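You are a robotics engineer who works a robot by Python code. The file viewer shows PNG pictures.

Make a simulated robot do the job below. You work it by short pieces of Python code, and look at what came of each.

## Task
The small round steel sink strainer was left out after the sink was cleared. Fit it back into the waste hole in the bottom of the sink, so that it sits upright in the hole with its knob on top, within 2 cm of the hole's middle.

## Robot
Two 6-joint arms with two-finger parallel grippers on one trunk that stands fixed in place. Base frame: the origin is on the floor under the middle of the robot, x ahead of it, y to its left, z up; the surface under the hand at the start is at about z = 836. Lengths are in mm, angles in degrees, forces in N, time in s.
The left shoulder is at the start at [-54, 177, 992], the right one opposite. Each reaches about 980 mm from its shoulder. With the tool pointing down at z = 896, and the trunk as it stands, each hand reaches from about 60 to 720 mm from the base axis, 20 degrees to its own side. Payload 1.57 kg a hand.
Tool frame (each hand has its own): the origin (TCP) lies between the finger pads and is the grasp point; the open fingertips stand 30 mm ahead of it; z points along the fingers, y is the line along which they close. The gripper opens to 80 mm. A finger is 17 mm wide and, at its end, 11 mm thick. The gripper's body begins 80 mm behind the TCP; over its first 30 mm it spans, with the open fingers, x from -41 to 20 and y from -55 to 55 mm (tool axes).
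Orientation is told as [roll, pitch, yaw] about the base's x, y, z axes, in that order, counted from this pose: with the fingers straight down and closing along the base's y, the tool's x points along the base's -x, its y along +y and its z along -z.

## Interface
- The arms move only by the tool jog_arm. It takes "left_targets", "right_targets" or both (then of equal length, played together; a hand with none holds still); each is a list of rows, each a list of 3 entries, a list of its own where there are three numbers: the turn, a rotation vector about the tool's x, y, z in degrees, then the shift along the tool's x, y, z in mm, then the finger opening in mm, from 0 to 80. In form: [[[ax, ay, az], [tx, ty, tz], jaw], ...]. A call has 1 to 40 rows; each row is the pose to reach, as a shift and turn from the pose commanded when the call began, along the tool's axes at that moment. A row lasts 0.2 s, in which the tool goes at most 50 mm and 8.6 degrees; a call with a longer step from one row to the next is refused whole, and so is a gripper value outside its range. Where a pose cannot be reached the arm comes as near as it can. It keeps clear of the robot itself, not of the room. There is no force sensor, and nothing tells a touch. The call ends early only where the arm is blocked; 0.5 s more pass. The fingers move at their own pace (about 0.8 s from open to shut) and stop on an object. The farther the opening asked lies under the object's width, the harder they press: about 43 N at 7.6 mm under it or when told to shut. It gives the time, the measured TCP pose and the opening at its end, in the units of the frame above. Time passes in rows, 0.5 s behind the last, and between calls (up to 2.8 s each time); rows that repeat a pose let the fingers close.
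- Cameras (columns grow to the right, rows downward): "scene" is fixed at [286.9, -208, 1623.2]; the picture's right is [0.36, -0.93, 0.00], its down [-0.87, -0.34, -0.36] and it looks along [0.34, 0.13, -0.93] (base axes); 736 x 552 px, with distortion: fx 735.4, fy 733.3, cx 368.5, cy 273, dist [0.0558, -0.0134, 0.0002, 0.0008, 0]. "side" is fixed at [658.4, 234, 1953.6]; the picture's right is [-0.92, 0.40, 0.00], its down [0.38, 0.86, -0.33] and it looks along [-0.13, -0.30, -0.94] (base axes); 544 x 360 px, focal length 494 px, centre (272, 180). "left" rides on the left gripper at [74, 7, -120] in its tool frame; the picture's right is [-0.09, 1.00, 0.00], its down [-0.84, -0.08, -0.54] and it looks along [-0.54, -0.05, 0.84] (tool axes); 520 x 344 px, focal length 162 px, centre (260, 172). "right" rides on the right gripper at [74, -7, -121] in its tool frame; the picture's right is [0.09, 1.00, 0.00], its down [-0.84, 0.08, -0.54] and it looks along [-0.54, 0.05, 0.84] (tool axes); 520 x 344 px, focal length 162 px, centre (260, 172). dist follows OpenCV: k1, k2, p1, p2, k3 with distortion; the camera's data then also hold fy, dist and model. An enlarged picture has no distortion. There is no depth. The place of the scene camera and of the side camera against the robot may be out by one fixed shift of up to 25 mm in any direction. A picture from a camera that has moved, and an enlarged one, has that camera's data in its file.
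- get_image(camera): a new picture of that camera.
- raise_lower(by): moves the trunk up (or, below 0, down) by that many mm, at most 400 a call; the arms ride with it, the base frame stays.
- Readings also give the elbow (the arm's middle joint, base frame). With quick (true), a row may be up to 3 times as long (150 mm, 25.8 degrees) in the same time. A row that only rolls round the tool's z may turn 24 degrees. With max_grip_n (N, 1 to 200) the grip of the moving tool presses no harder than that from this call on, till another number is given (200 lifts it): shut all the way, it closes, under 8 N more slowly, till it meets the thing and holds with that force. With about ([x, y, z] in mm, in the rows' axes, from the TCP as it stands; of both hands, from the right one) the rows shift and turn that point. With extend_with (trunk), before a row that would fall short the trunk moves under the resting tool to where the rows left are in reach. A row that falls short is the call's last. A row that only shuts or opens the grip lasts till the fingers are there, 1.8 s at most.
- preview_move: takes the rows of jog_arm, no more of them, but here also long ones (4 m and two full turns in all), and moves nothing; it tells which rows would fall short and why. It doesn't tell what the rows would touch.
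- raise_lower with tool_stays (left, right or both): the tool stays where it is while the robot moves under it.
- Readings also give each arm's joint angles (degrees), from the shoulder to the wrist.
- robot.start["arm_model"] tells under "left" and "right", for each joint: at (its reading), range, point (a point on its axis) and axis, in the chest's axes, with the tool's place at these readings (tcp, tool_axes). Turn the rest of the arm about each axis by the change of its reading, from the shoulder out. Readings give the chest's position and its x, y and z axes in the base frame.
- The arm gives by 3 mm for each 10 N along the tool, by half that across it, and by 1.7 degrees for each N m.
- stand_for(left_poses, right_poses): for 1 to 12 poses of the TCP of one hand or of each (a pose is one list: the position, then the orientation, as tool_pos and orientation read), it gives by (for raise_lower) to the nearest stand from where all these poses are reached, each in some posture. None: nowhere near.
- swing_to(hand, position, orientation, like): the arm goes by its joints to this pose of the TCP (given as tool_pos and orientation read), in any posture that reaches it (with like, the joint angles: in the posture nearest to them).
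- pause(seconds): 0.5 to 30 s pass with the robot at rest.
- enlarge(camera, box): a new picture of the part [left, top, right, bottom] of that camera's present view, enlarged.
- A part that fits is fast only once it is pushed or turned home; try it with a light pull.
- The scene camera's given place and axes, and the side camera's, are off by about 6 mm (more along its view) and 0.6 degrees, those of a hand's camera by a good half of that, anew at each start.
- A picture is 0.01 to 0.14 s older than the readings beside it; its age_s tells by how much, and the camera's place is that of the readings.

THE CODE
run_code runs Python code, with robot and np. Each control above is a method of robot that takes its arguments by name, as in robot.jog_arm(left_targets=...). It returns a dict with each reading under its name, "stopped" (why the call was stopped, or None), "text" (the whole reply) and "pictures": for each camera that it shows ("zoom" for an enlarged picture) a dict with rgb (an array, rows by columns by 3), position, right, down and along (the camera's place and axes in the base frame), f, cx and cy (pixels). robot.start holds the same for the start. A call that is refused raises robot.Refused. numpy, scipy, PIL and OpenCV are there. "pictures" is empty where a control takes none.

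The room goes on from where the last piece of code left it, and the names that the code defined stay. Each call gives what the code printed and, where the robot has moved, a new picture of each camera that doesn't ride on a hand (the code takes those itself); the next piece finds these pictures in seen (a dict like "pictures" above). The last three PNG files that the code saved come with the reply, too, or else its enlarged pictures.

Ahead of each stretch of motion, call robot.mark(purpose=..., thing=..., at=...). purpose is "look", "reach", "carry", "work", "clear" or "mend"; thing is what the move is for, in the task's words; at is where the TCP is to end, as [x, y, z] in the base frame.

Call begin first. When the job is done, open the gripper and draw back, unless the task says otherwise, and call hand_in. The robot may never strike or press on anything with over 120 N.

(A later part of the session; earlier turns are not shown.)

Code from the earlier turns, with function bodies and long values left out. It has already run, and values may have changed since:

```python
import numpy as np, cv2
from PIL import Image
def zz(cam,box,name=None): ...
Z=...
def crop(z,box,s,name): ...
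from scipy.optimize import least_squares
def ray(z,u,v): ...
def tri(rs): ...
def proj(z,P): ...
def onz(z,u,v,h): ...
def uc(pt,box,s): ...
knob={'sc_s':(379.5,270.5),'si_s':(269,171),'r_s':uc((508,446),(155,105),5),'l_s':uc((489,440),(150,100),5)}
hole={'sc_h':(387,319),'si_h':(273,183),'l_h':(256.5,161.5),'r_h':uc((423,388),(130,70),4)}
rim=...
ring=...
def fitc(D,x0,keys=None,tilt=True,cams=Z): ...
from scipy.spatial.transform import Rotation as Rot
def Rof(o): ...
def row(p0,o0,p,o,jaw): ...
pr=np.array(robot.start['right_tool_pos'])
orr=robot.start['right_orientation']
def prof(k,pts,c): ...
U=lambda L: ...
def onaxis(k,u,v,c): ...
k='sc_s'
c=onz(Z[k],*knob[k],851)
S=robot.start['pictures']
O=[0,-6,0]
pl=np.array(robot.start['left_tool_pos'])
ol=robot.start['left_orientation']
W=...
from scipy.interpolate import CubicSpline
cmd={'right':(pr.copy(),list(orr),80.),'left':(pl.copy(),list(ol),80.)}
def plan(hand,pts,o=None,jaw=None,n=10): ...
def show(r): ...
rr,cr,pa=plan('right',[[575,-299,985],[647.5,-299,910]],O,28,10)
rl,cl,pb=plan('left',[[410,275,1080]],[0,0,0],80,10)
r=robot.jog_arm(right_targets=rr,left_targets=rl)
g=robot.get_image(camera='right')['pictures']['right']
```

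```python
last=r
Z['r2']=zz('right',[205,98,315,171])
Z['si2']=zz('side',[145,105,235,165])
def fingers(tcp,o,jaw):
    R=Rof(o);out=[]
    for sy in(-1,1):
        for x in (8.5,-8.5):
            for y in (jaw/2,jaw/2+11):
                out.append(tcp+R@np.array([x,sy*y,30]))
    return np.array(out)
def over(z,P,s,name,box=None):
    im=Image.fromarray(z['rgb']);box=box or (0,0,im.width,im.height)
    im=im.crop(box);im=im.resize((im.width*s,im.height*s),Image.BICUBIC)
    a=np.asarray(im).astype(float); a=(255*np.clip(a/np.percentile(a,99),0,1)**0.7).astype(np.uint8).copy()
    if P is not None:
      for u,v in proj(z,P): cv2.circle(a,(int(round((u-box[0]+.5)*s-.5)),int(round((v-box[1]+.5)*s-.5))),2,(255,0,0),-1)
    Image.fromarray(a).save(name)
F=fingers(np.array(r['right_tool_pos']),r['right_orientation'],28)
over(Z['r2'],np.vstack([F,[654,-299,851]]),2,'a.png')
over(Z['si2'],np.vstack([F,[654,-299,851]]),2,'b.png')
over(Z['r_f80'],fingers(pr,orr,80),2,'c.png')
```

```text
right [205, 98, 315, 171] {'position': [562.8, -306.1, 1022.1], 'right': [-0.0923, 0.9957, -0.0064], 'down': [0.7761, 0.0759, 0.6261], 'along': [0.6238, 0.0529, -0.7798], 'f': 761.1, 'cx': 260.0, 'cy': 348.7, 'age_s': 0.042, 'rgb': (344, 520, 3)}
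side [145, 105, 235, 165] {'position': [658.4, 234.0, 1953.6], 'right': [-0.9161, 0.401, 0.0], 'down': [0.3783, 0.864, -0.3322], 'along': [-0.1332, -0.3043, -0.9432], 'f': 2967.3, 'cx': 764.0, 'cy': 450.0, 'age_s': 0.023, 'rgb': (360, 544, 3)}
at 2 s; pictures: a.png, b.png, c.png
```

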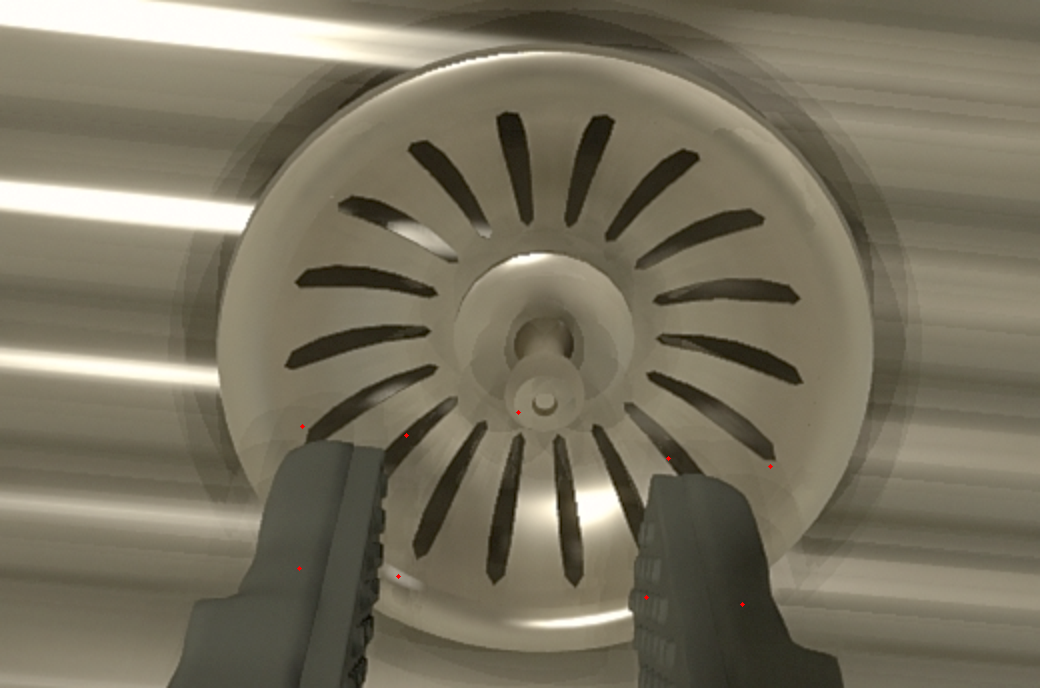

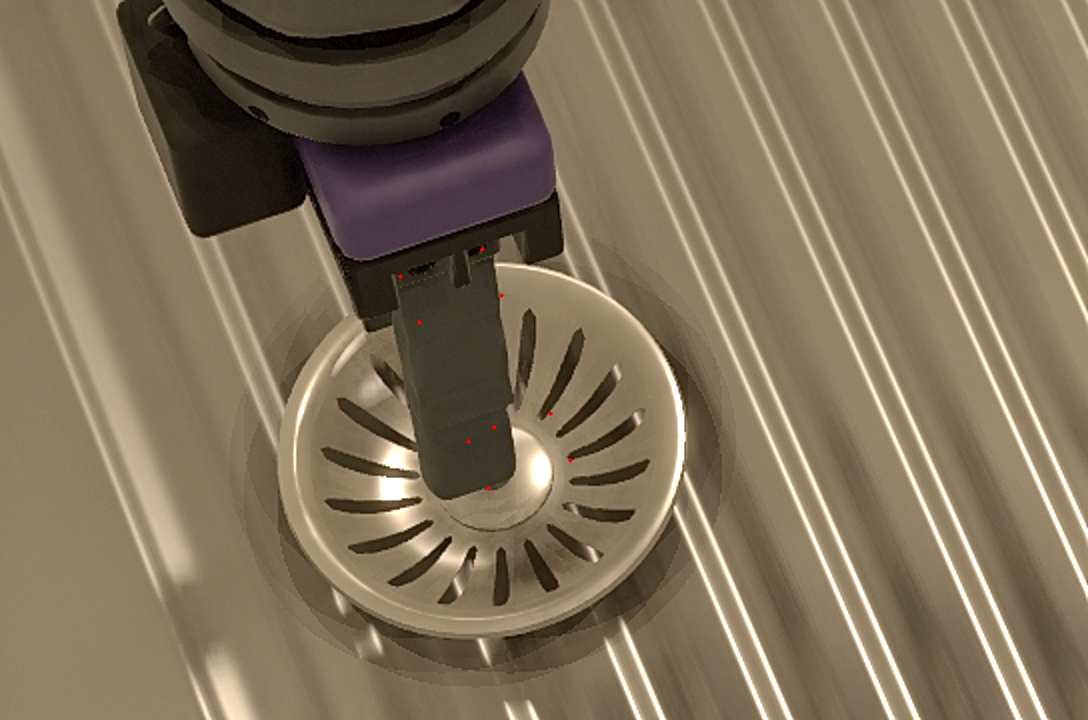

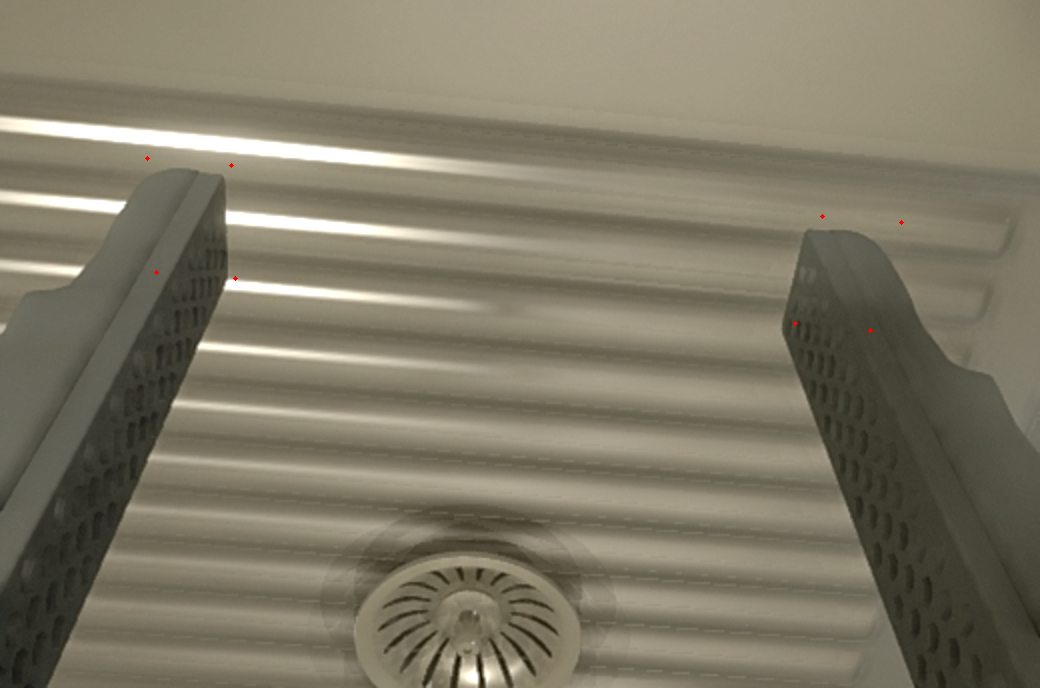

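```python
U2=lambda L:[uc(p,(0,0),2) for p in L]
knob['r2']=U2([(544,403)])[0]
so2=U2([(508,112),(604,115),(697,152),(764,217),(801,298),(803,381),(774,459),(576,587),(494,585),(417,558),(286,366),(296,284),(338,203),(412,145)])
so1=U([(168,277),(148,373),(172,462),(237,541),(332,599),(448,633),(570,635),(688,607),(783,553),(848,477),(876,386),(858,294)])
rim['r2']=U2([(218,350),(250,222),(330,124),(430,71),(545,52),(680,80),(790,160),(855,260),(873,370),(850,470),(800,550),(620,643),(540,651),(420,628),(250,485)])
print('two-view knob',tri([ray(Z[k],*knob[k]) for k in('r_s','r2')]))
print('rim 2 views',fitc(rim,[654,-299,847,41,0,0],['r_s','r2'],tilt=False))
for Rr in (40.5,41,41.5):
    def res(x): return [np.linalg.norm(onz(Z['r2'],u,v,x[2])[:2]-x[:2])-Rr for u,v in rim['r2']]
    q=least_squares(res,[654,-299,847]);print(Rr,q.x.round(1),np.std(q.fun).round(2), onaxis('r2',*knob['r2'],q.x))
# finger corners as seen in the camera, in tool frame (scale from opening)
def totool(P,tcp,o): return Rof(o).T@(P-tcp)
for z,pts,tcp,o,jaw in ((Z['r_f80'],[(224,176),(807,230)],pr,orr,80),(Z['r_f80'],[(227,268),(783,326)],pr,orr,80),(Z['r2'],[(386,450),(652,475)],np.array(r['right_tool_pos']),r['right_orientation'],28)):
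    (p,d1),(p,d2)=[ray(z,*q) for q in U2(pts)]
    R=Rof(o);d1=R.T@d1;d2=R.T@d2;p=R.T@(p-tcp)
    t=jaw/(d2[1]/d2[2]-d1[1]/d1[2])
    print((p+d1/d1[2]*t).round(1),(p+d2/d2[2]*t).round(1))
```

```text
two-view knob (array([ 649.61671344, -297.46579327,  856.09597386]), [array([0.1, 1.2, 0.1]), array([-0.1, -1.2, -0.1])])
rim 2 views (array([ 650.748, -297.251,  851.566,   40.361,    0.   ,    0.   ]), np.float64(0.92))
40.5 [ 651.3 -295.9  850.5] 0.38 [ 651.3 -296.1  853.1]
41 [ 652.4 -295.8  848.4] 0.38 [ 652.4 -295.9  851.1]
41.5 [ 653.5 -295.7  846.2] 0.39 [ 653.5 -295.8  849. ]
[  6.4 -41.2  31. ] [ 5.7 38.8 31. ]
[ -7.4 -41.3  30.9] [-9.6 38.7 30.9]
[  8.  -15.8  26.9] [ 7.8 12.2 26.9]
at 2 s; pictures: none, as the robot has not moved
```

```python
gl=robot.get_image(camera='left')['pictures']['left']
print(proj(gl,[[597,91,636],[650,-296,855]]),proj(g,[[597,91,636],[650,-296,855]]))
u,v=proj(gl,[597,91,625])[0];Z['l2_h']=zz('left',[int(u-43),int(v-28),int(u+44),int(v+29)])
u,v=proj(gl,[650,-296,850])[0];Z['l2_s']=zz('left',[max(0,int(u-43)),int(v-28),max(0,int(u-43))+87,int(v+29)])
Z['r2_h']=zz('right',[405,45,505,118])
over(Z['l2_h'],None,2,'a.png');over(Z['l2_s'],None,2,'b.png');over(Z['r2_h'],None,2,'c.png')
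```

```text
[[217.04839293 153.00134452]
 [ 79.2004314  211.58656418]] [[445.61792966  84.97472976]
 [262.68313354 140.45682248]]
left [174, 123, 261, 180] {'position': [337.5, 282.3, 1200.2], 'right': [0.093, 0.9957, -0.0007], 'down': [0.8371, -0.0778, 0.5415], 'along': [0.5391, -0.051, -0.8407], 'f': 965.3, 'cx': 514.0, 'cy': 294.5, 'age_s': 0.036, 'rgb': (344, 520, 3)}
left [37, 182, 124, 239] {'position': [337.5, 282.3, 1200.2], 'right': [0.093, 0.9957, -0.0007], 'down': [0.8371, -0.0778, 0.5415], 'along': [0.5391, -0.051, -0.8407], 'f': 965.3, 'cx': 1332.9, 'cy': -58.1, 'age_s': 0.036, 'rgb': (344, 520, 3)}
right [405, 45, 505, 118] {'position': [562.8, -306.1, 1022.1], 'right': [-0.0923, 0.9957, -0.0064], 'down': [0.7761, 0.0759, 0.6261], 'along': [0.6238, 0.0529, -0.7798], 'f': 761.1, 'cx': -658.9, 'cy': 598.5, 'age_s': 0.042, 'rgb': (344, 520, 3)}
at 2 s; pictures: a.png, b.png, c.png
```

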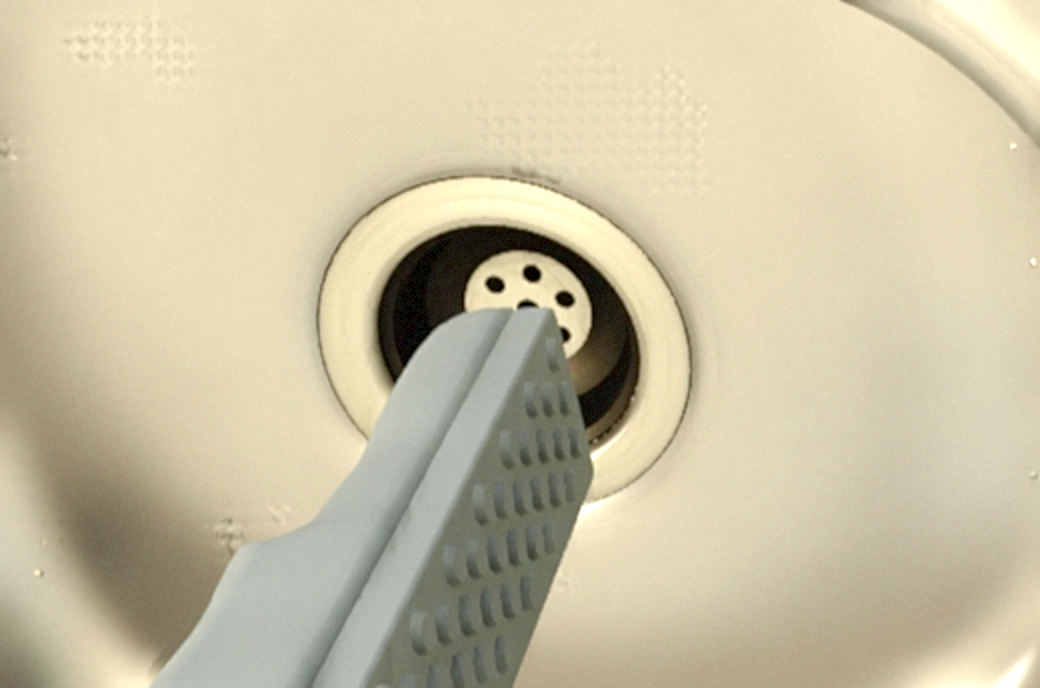

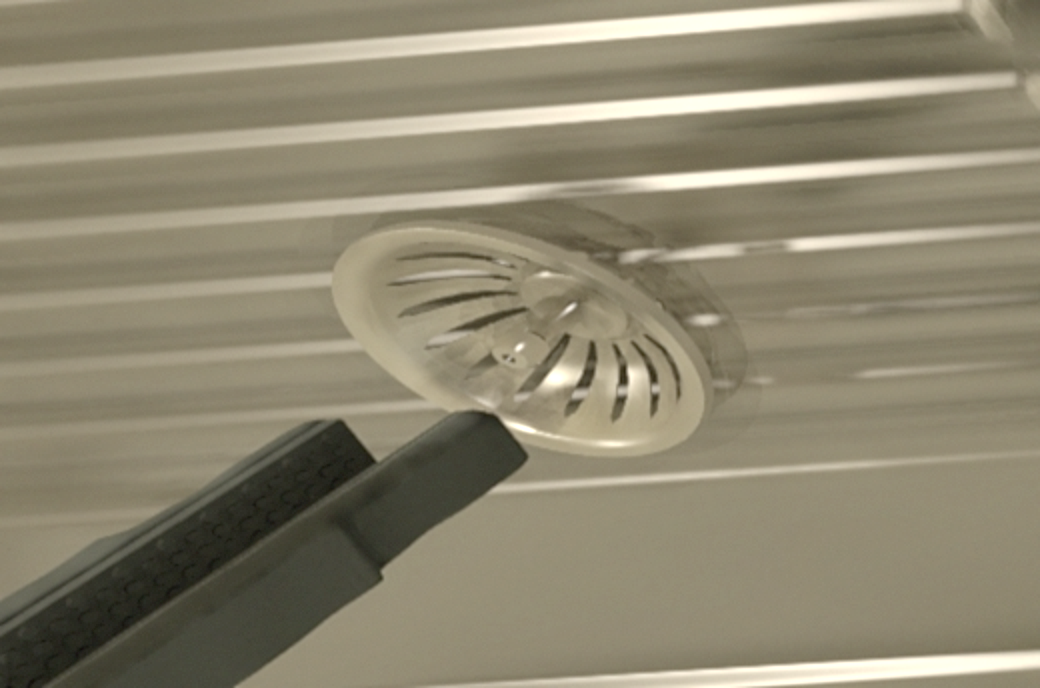

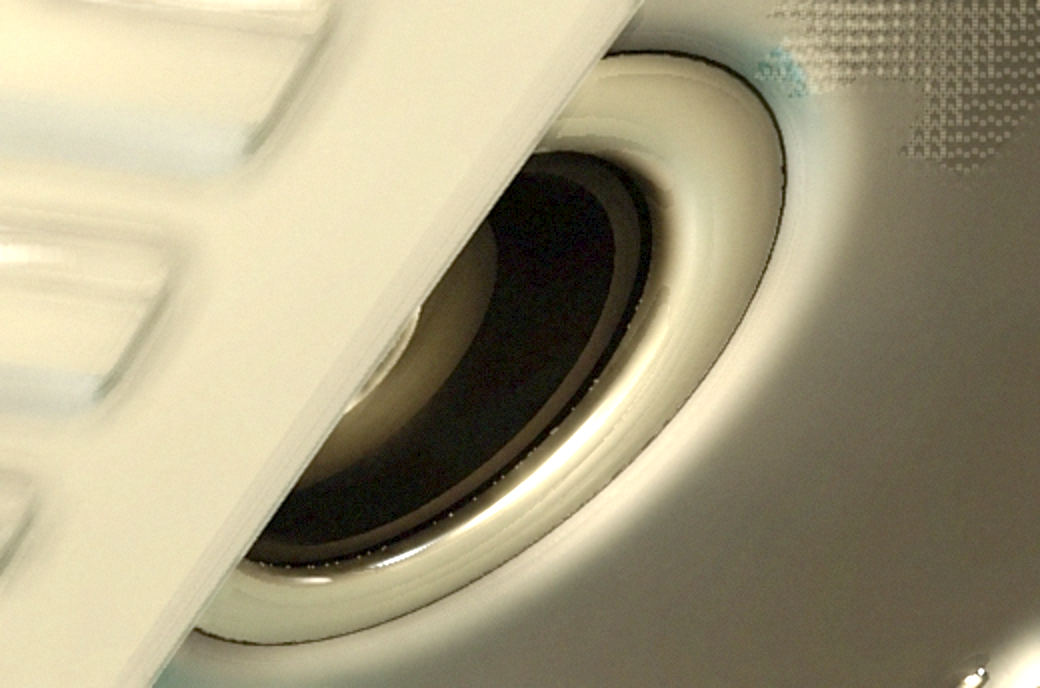

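```python
over(Z['sc_t'],fingers(pl,ol,80),3,'a.png',(0,270,300,500))
over(S['left'],fingers(pl,ol,80),6,'b.png',(185,125,345,215))
Z['lf']=zz('left',[190,120,330,212])
over(Z['lf'],fingers(np.array(r['left_tool_pos']),r['left_orientation'],80),2,'c.png')
```

```text
left [190, 120, 330, 212] {'position': [337.5, 282.3, 1200.2], 'right': [0.093, 0.9957, -0.0007], 'down': [0.8371, -0.0778, 0.5415], 'along': [0.5391, -0.051, -0.8407], 'f': 599.9, 'cx': 260.0, 'cy': 194.3, 'age_s': 0.036, 'rgb': (344, 520, 3)}
at 2 s; pictures: a.png, b.png, c.png
```

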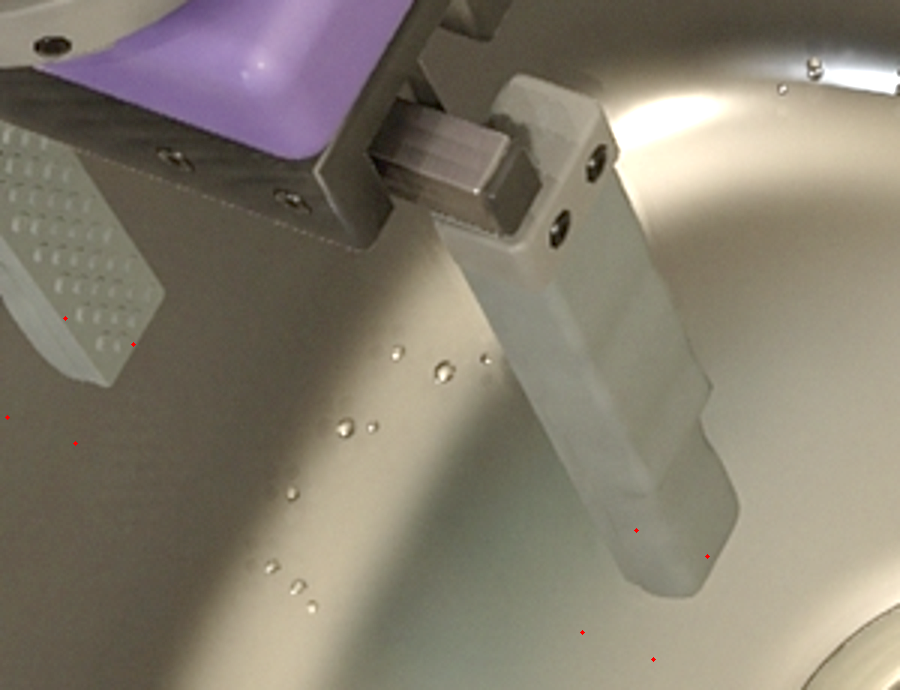

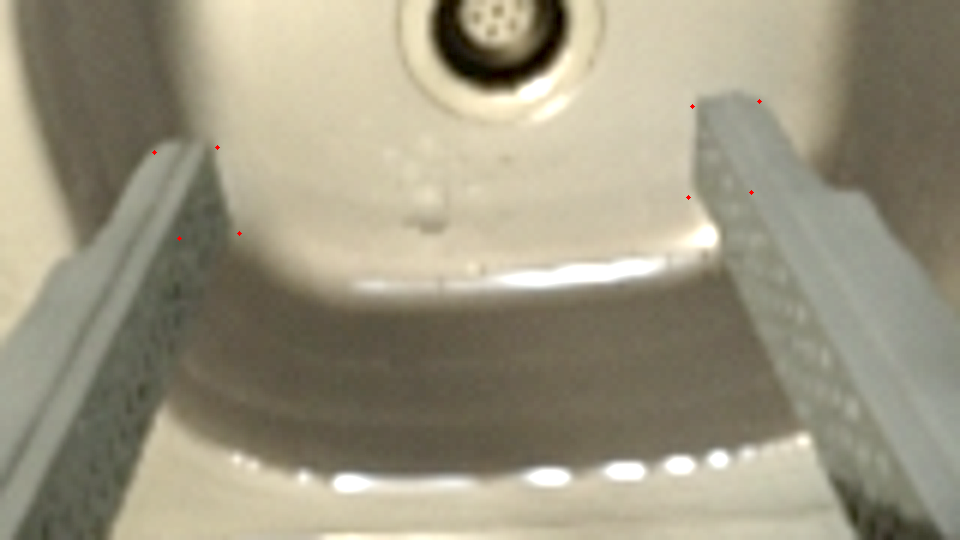

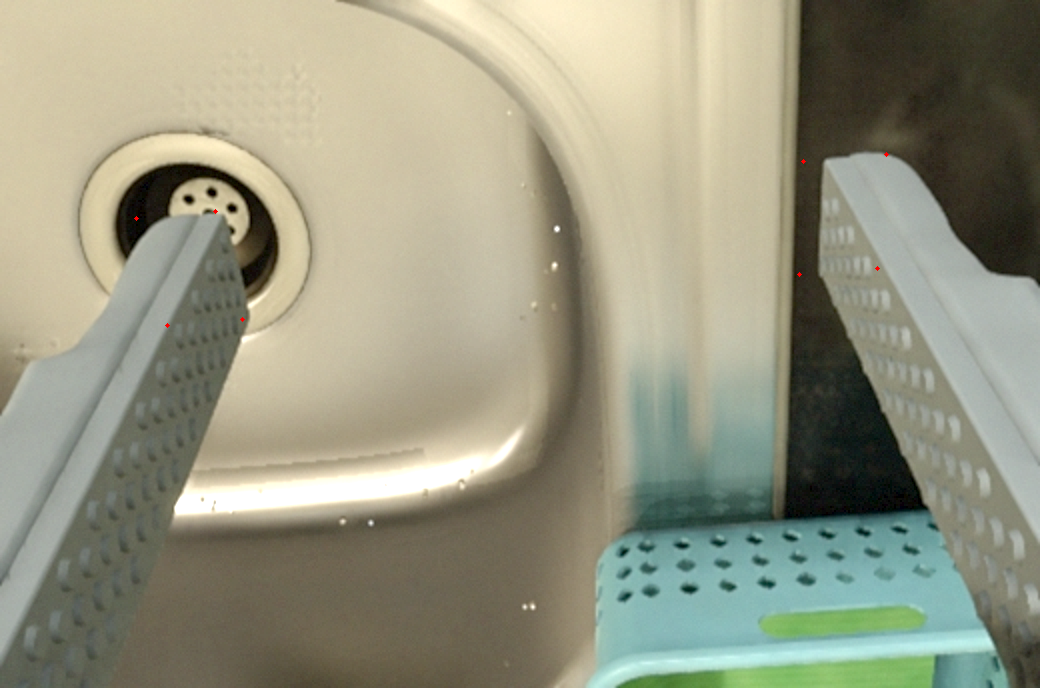

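```python
camof=lambda k:{'r':'right','l':'left'}.get(k[0]) or ('scene' if k.startswith('sc') else 'side')
CI={'right':0,'left':1,'scene':2,'side':3}
def corr(z,e):
    B=np.array([z['right'],z['down'],z['along']]).T
    Bn=B@Rot.from_rotvec(e[3:],degrees=True).as_matrix()
    return dict(z,position=z['position']+B@e[:3],right=Bn[:,0],down=Bn[:,1],along=Bn[:,2])
def camz(k,x):
    c=camof(k);z=corr(Z[k],x[6*CI[c]:6*CI[c]+6])
    if c in('scene','side'): z['position']=z['position']+x[24:27]
    return z
knob['l2_s']=U2([(509,357)])[0]
ring['l2_h']=U2([(318,320),(335,245),(395,192),(480,176),(560,192),(630,240),(677,305),(691,370),(675,440),(630,486),(345,408)])
ring['r2_h']=U2([(640,51),(720,65),(770,110),(786,185),(765,275),(720,357),(640,450),(540,533),(420,606),(290,644),(215,637)])
pr2=np.array(r['right_tool_pos']);or2=r['right_orientation'];pl2=np.array(r['left_tool_pos']);ol2=r['left_orientation']
FO=[] # key, uv, tcp, o, sx, y, sigma px
for uv,sx,y in (((224,176),1,-40),((807,230),1,40),((227,268),-1,-40),((783,326),-1,40)): FO.append(('r_f80',U2([uv])[0],pr,orr,sx,y,2))
for uv,sx,y in (((386,450),1,-14),((652,475),1,14)): FO.append(('r2',U2([uv])[0],pr2,or2,sx,y,2))
for uv,sx,y in (((222,213),1,-40),((826,158),1,40),((248,317),-1,-40),((820,270),-1,40)): FO.append(('lf',U2([uv])[0],pl2,ol2,sx,y,2))
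for uv,sx,y in (((110,386),1,40),((165,294),-1,40)): FO.append(('sc_t',uc(uv,(0,270),3),pl,ol,sx,y,1.5))
for uv,sx,y in (((341,420),1,-14),((376,461),-1,-14)): FO.append(('l2_s',U2([uv])[0],pr2,or2,sx,y,1.5))
SP={'si_t':(340,131),'r_t':(331,299)}
def resid(x,verbose=False):
    out={}
    K=x[27:30];rz,rR=x[30:32];H=x[32:35];hR=x[35];gz=x[36];w=x[37];sp=x[38:41]
    C={k:camz(k,x) for k in Z}
    def mm(k,P,uv): 
        z=C[k];return (proj(z,P)[0]-uv)/z['f']*((P-z['position'])@z['along'])
    def sg(k,P): return 0.25+0.0008*np.linalg.norm(P-C[k]['position'])
    for k,uv in knob.items(): out['knob'+k]=mm(k,K,uv)/sg(k,K)
    G=np.r_[H[:2],gz]
    for k,uv in hole.items(): out['grate'+k]=mm(k,G,uv)/sg(k,G)
    for k,L in rim.items(): out['rim'+k]=np.array([np.linalg.norm(onz(C[k],u,v,rz)[:2]-K[:2])-rR for u,v in L])/(sg(k,K)*3)
    for k,L in ring.items(): out['ring'+k]=np.array([np.linalg.norm(onz(C[k],u,v,H[2])[:2]-H[:2])-hR for u,v in L])/(sg(k,H)*3)
    for i,(k,uv,t,o,sx,y,s) in enumerate(FO):
        P=t+Rof(o)@np.array([sx*w,y,30]);out['f%d'%i+k]=mm(k,P,uv)/(0.5 if k in('r_f80','r2','lf') else 0.8)
    for k,uv in SP.items(): out['sp'+k]=mm(k,sp,uv)/2
    # right finger's outer end in the side camera
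    P=pr2+Rof(or2)@np.array([0,14+9.5,29]);out['fside']=mm('si2',P,U2([(474,487)])[0])/1.2
    out['pr']=np.r_[x[0:3]/2,x[3:6]/.25,x[6:9]/2,x[9:12]/.25,x[12:15]/[4,4,7],x[15:18]/.4,x[18:21]/[4,4,7],x[21:24]/.4,x[24:27]/12]
    if verbose:
        for k,v in out.items(): print(k,np.round(v,1) if len(v)<4 or k=='pr' else (round(v.mean(),1),round(v.std(),1)))
    return np.concatenate(list(out.values()))
x0=np.r_[np.zeros(27),650,-296,856,852,40,595,90,640,58,604,7.5,710,95,1070]
q=least_squares(resid,x0);X=q.x;resid(X,True)
sd=np.sqrt(np.diag(np.linalg.inv(q.jac.T@q.jac)))
print(X[:27].round(2));print(X[27:].round(1));print(sd[27:].round(1))
```

```text
knobsc_s [ 0.1 -0. ]
knobsi_s [0.  0.3]
knobr_s [0.8 0.3]
knobl_s [1.8 0.9]
knobr2 [-0.6 -0.5]
knobl2_s [-1.7 -0.7]
gratesc_h [ 0.3 -0.1]
gratesi_h [-0.4 -0.2]
gratel_h [ 0.9 -0.1]
grater_h [ 0.1 -0.1]
rimsc_s (np.float64(0.2), np.float64(0.1))
rimsi_s (np.float64(-0.0), np.float64(0.1))
rimr_s (np.float64(0.1), np.float64(0.2))
riml_s (np.float64(-0.0), np.float64(0.4))
rimr2 (np.float64(-0.1), np.float64(0.5))
ringsc_h (np.float64(-0.0), np.float64(0.1))
ringsi_h (np.float64(-0.0), np.float64(0.1))
ringl_h (np.float64(0.0), np.float64(0.4))
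ringr_h (np.float64(0.1), np.float64(0.4))
ringl2_h (np.float64(0.1), np.float64(0.5))
ringr2_h (np.float64(-0.3), np.float64(0.3))
f0r_f80 [-0.1 -0.1]
f1r_f80 [-0.3 -0.2]
f2r_f80 [0.1 2.2]
f3r_f80 [-0.3 -0.4]
f4r2 [ 1.6 -0.1]
f5r2 [-0.1 -0.3]
f6lf [0.4 0.4]
f7lf [-1.   1.2]
f8lf [ 0.1 -1.2]
f9lf [-0.7 -1.1]
f10sc_t [-0.1 -0.2]
f11sc_t [-0.5  0.4]
f12l2_s [-0.9 -1. ]
f13l2_s [0.6 1. ]
spsi_t [-0.2 -0.1]
spr_t [ 0.1 -0.1]
fside [ 0.9 -0.3]
pr [ 0.5 -0.1 -0.9  0.4  0.8 -1.7 -0.7 -0.4  1.6 -1.2 -0.6  0.3 -0.6 -0.1
 -0.5  0.8  0.7 -0.6 -0.1 -0.2  1.2  0.6 -0.5  1.2 -0.8  0.3 -0.8]
[ 1.07 -0.22 -1.89  0.11  0.19 -0.42 -1.35 -0.88  3.12 -0.29 -0.16  0.08
 -2.25 -0.55 -3.37  0.31  0.27 -0.23 -0.45 -0.92  8.33  0.23 -0.18  0.5
 -9.11  3.01 -9.29]
[ 648.1 -295.2  856.7  853.5   40.1  591.8   87.5  642.1   58.5  609.2
    7.6  700.8   92.  1071.6]
[0.4 0.3 0.6 0.6 0.2 1.  0.7 1.7 0.3 2.1 0.2 2.1 2.2 1.7]
at 2 s; pictures: none, as the robot has not moved
```

```python
rr,cr,pa=plan('right',[[645.1,-296.3,875.4]],O,24,4)
robot.mark(purpose='reach',thing='sink strainer knob',at=[645.7,-295.2,875.3])
r=robot.jog_arm(right_targets=rr);cmd['right']=cr;show(r)
Z['r3']=zz('right',[205,112,315,185]);over(Z['r3'],None,2,'a.png')
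u,v=proj(gl,[650,-296,850])[0];Z['l3_s']=zz('left',[37,182,124,239]);over(Z['l3_s'],None,2,'b.png')
Z['si3']=zz('side',[145,105,235,165]);over(Z['si3'],None,2,'c.png')
```

```text
None
time_s: 3.7
left_tool_pos: [410.4, 273.8, 1078.8]
left_orientation: [0.1, 0.0, -0.1]
left_opening: 79.9
left_joint angles: [13.2, 1.9, 0.0, 85.2, 1.9, 82.1, -13.3]
left_elbow: [7.2, 178.7, 1329.1]
right_tool_pos: [646.3, -297.7, 876.0]
right_orientation: [0.2, -5.9, 0.0]
right_opening: 23.8
right_joint angles: [10.4, 47.2, 0.0, 96.4, 2.8, 76.2, -10.7]
right_elbow: [223.4, -224.4, 1187.0]
right joints allow a turn about the tool's z of: [180.0, -160.0]
trunk travel left (down, up): [-275.0, 53.0]
chest position: [-84.6, -0.2, 996.2]
chest axes: [[0.9899, 0.0, -0.1418], [0.0, 1.0, 0.0], [0.1418, 0.0, 0.9899]]
right [205, 112, 315, 185] {'position': [559.3, -304.1, 987.7], 'right': [-0.0908, 0.9958, -0.0056], 'down': [0.7761, 0.0744, 0.6262], 'along': [0.624, 0.0525, -0.7796], 'f': 761.1, 'cx': 260.0, 'cy': 282.7, 'age_s': 0.022, 'rgb': (344, 520, 3)}
left [37, 182, 124, 239] {'position': [337.5, 281.9, 1200.3], 'right': [0.093, 0.9957, 0.0005], 'down': [0.8373, -0.0785, 0.5411], 'along': [0.5387, -0.0499, -0.8409], 'f': 965.3, 'cx': 1332.9, 'cy': -58.1, 'age_s': 0.017, 'rgb': (344, 520, 3)}
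side [145, 105, 235, 165] {'position': [658.4, 234.0, 1953.6], 'right': [-0.9161, 0.401, 0.0], 'down': [0.3783, 0.864, -0.3322], 'along': [-0.1332, -0.3043, -0.9432], 'f': 2967.3, 'cx': 764.0, 'cy': 450.0, 'age_s': 0.037, 'rgb': (360, 544, 3)}
at 4 s; pictures: scene, side, a.png, b.png, c.png
```

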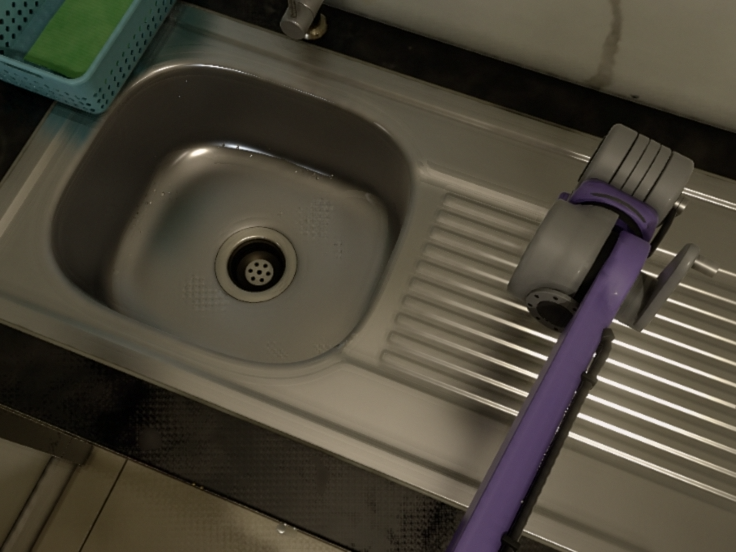

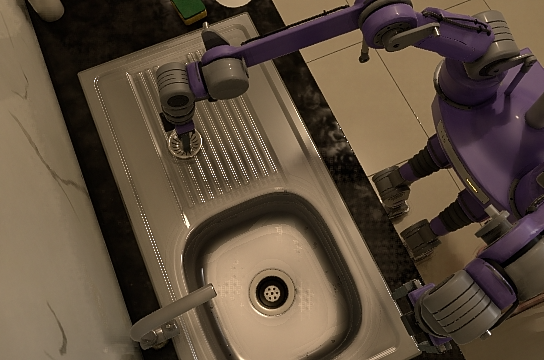

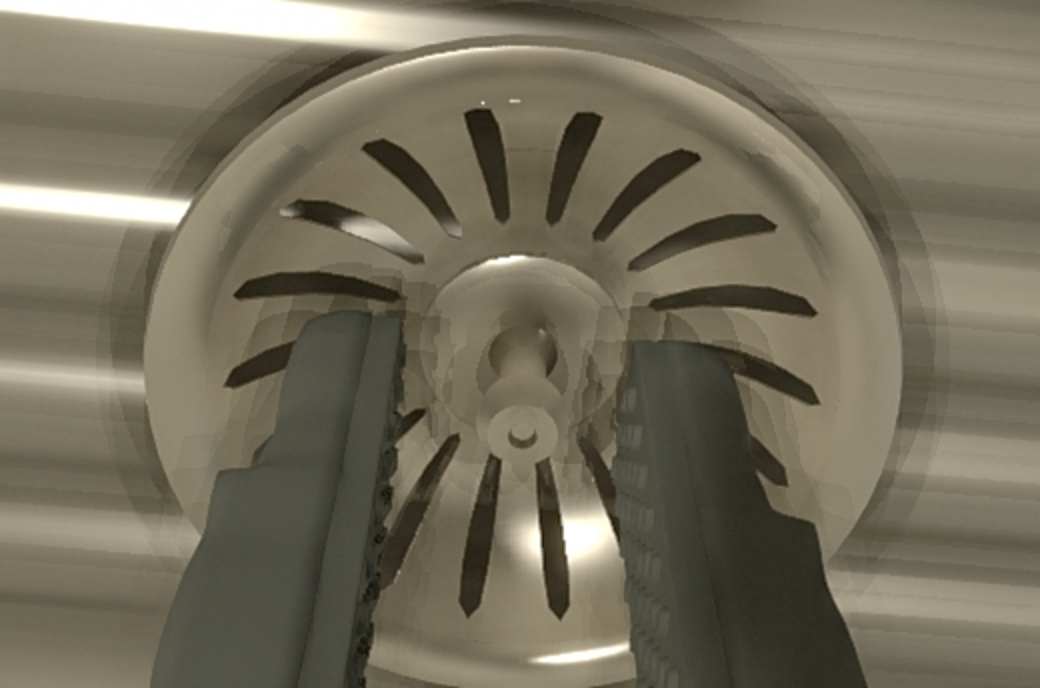

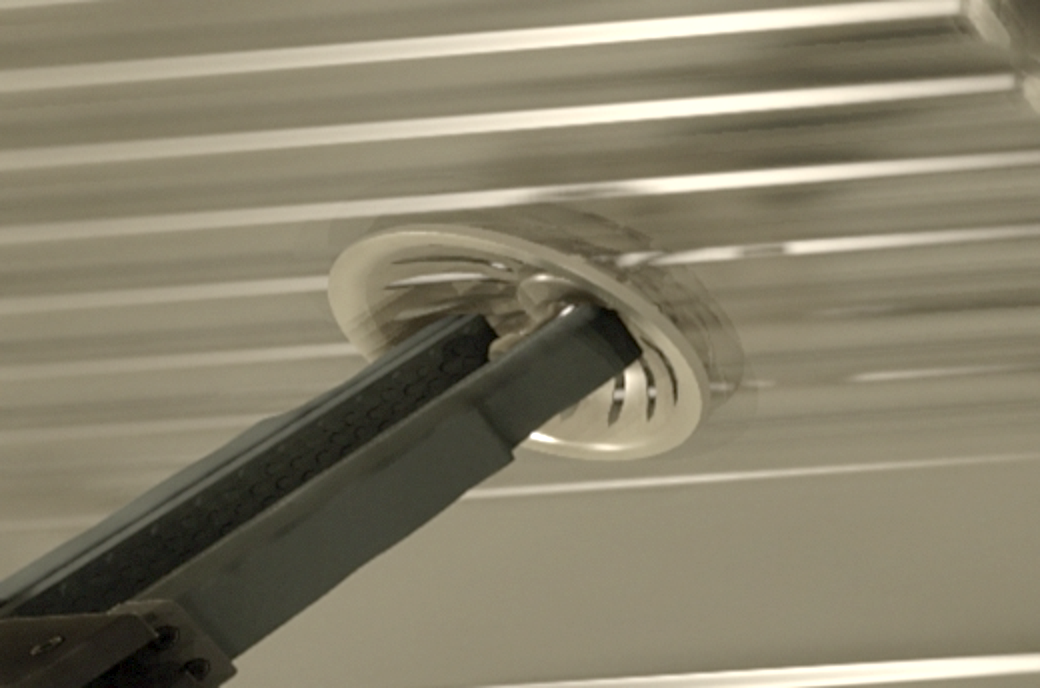

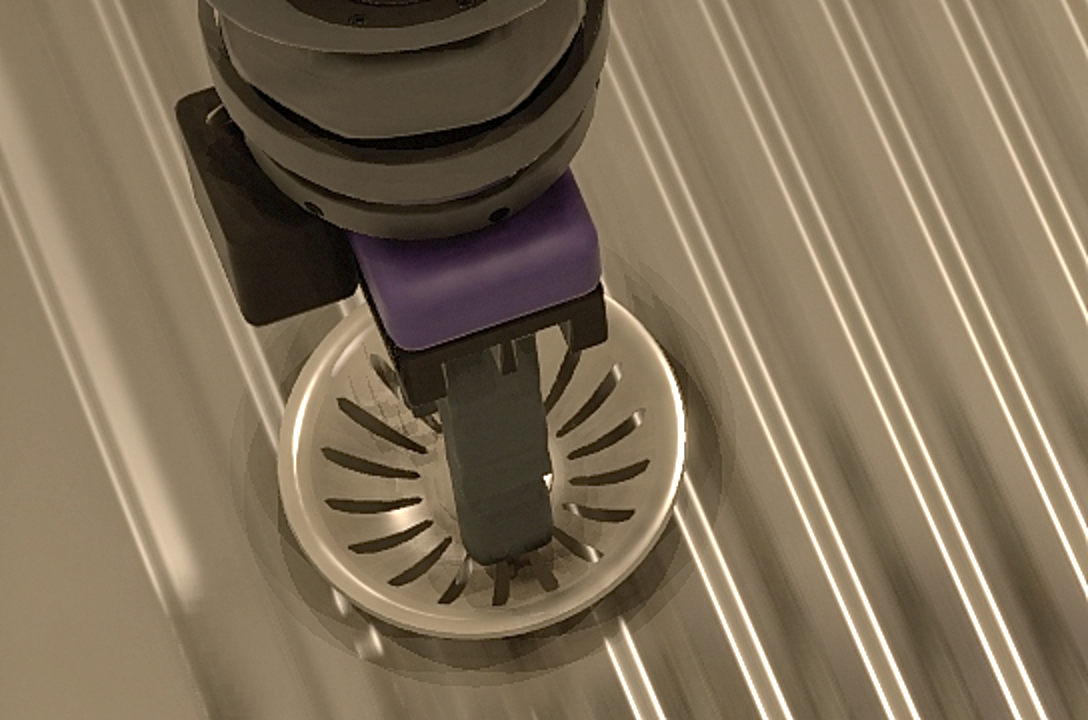

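```python
robot.mark(purpose='reach',thing='sink strainer knob',at=[645.7,-295.2,875.3])
r=robot.jog_arm(right_targets=[[[0,0,0],[0,0,0],0]],max_grip_n=22);cmd['right']=(cmd['right'][0],O,0.);show(r)
Z['r4']=zz('right',[205,112,315,185]);over(Z['r4'],None,2,'a.png')
```

```text
None
time_s: 5.0
left_tool_pos: [410.4, 273.8, 1078.8]
left_orientation: [0.1, 0.0, -0.1]
left_opening: 79.9
left_joint angles: [13.2, 1.9, 0.0, 85.2, 1.9, 82.1, -13.3]
left_elbow: [7.2, 178.7, 1329.1]
right_tool_pos: [646.3, -297.6, 875.8]
right_orientation: [0.2, -5.9, 0.0]
right_opening: 8.3
right_joint angles: [10.4, 47.3, 0.0, 96.5, 2.8, 76.2, -10.7]
right_elbow: [223.4, -224.4, 1187.0]
right joints allow a turn about the tool's z of: [180.0, -160.0]
trunk travel left (down, up): [-275.0, 53.0]
chest position: [-84.6, -0.2, 996.2]
chest axes: [[0.9899, 0.0, -0.1418], [0.0, 1.0, 0.0], [0.1418, 0.0, 0.9899]]
right [205, 112, 315, 185] {'position': [559.3, -304.0, 987.5], 'right': [-0.0908, 0.9958, -0.0055], 'down': [0.7762, 0.0743, 0.6261], 'along': [0.6239, 0.0526, -0.7797], 'f': 761.1, 'cx': 260.0, 'cy': 282.7, 'age_s': 0.043, 'rgb': (344, 520, 3)}
at 5 s; pictures: scene, side, a.png
```

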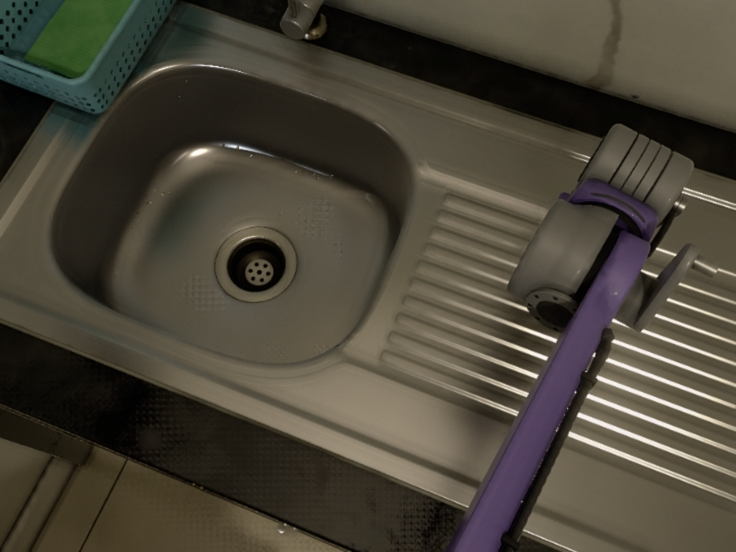

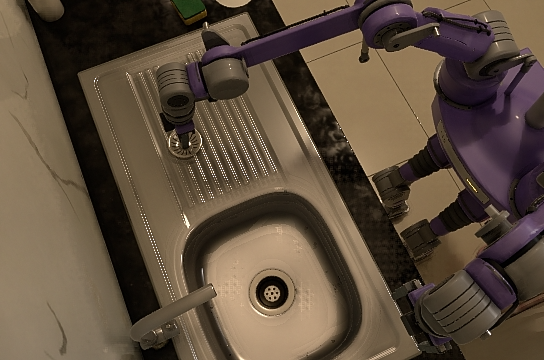

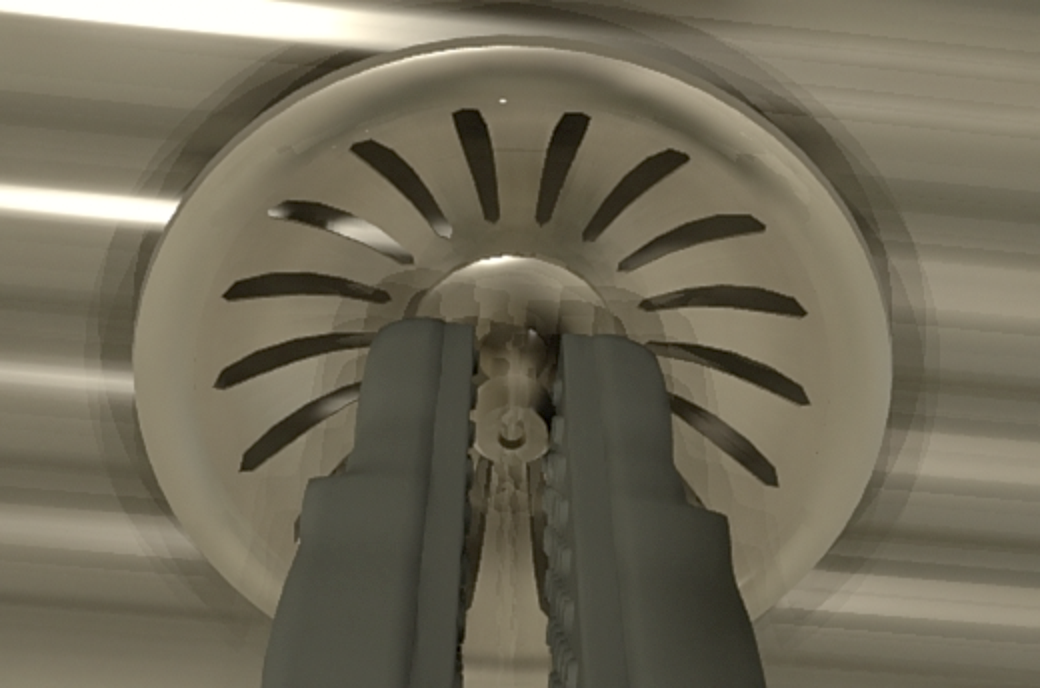

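```python
rr,cr,pa=plan('right',[[643,-292,905],[632,-235,937],[606,-70,932],[592,50,865],[589,84,775],[589,87,722]],O,0,22)
print(pa.round(),np.linalg.norm(np.diff(pa,axis=0),axis=1).round())
pv=robot.preview_move(right_targets=rr);print(pv['text'])
if 'every row' in pv['text']:
    robot.mark(purpose='carry',thing='sink strainer',at=[589,87,722])
    r=robot.jog_arm(right_targets=rr);cmd['right']=cr;show(r)
    g=robot.get_image(camera='right')['pictures']['right']
    Image.fromarray(g['rgb']).resize((1040,688),Image.LANCZOS).save('a.png')
    Z['r5']=zz('right',[190,85,330,178]);over(Z['r5'],None,2,'b.png')
    Z['r5s']=zz('right',[205,112,315,185]);over(Z['r5s'],None,2,'c.png')
```

```text
[[ 645. -296.  885.]
 [ 644. -294.  898.]
 [ 642. -287.  913.]
 [ 639. -271.  925.]
 [ 634. -246.  934.]
 [ 629. -217.  941.]
 [ 624. -187.  944.]
 [ 619. -156.  945.]
 [ 614. -124.  943.]
 [ 609.  -92.  937.]
 [ 604.  -58.  929.]
 [ 600.  -25.  917.]
 [ 597.    6.  902.]
 [ 594.   33.  883.]
 [ 592.   54.  860.]
 [ 590.   68.  834.]
 [ 589.   78.  808.]
 [ 589.   83.  783.]
 [ 589.   85.  762.]
 [ 589.   86.  744.]
 [ 589.   87.  731.]
 [ 589.   87.  722.]] [14. 16. 21. 27. 30. 31. 32. 32. 33. 35. 36. 35. 33. 31. 30. 28. 25. 22.
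 18. 13.  9.]
every row is in reach
None
time_s: 9.9
left_tool_pos: [410.3, 273.8, 1078.9]
left_orientation: [0.1, 0.0, -0.1]
left_opening: 79.9
left_joint angles: [13.2, 1.9, 0.0, 85.2, 1.9, 82.1, -13.3]
left_elbow: [7.2, 178.7, 1329.1]
right_tool_pos: [589.7, 87.4, 722.0]
right_orientation: [0.2, -5.9, 0.0]
right_opening: 0.7
right_joint angles: [-23.0, 58.5, 0.0, 116.7, -5.4, 77.0, 23.6]
right_elbow: [235.5, -60.3, 1129.7]
right joints allow a turn about the tool's z of: [140.0, -190.0]
trunk travel left (down, up): [-275.0, 53.0]
chest position: [-84.7, -0.2, 996.2]
chest axes: [[0.9899, 0.0, -0.1418], [0.0, 1.0, 0.0], [0.1418, 0.0, 0.9899]]
right [190, 85, 330, 178] {'position': [503.2, 80.6, 834.5], 'right': [-0.0916, 0.9958, -0.007], 'down': [0.7755, 0.0758, 0.6267], 'along': [0.6246, 0.052, -0.7792], 'f': 597.4, 'cx': 260.0, 'cy': 321.8, 'age_s': 0.042, 'rgb': (344, 520, 3)}
right [205, 112, 315, 185] {'position': [503.2, 80.6, 834.5], 'right': [-0.0916, 0.9958, -0.007], 'down': [0.7755, 0.0758, 0.6267], 'along': [0.6246, 0.052, -0.7792], 'f': 761.1, 'cx': 260.0, 'cy': 282.7, 'age_s': 0.042, 'rgb': (344, 520, 3)}
at 10 s; pictures: scene, side, a.png, b.png, c.png
```

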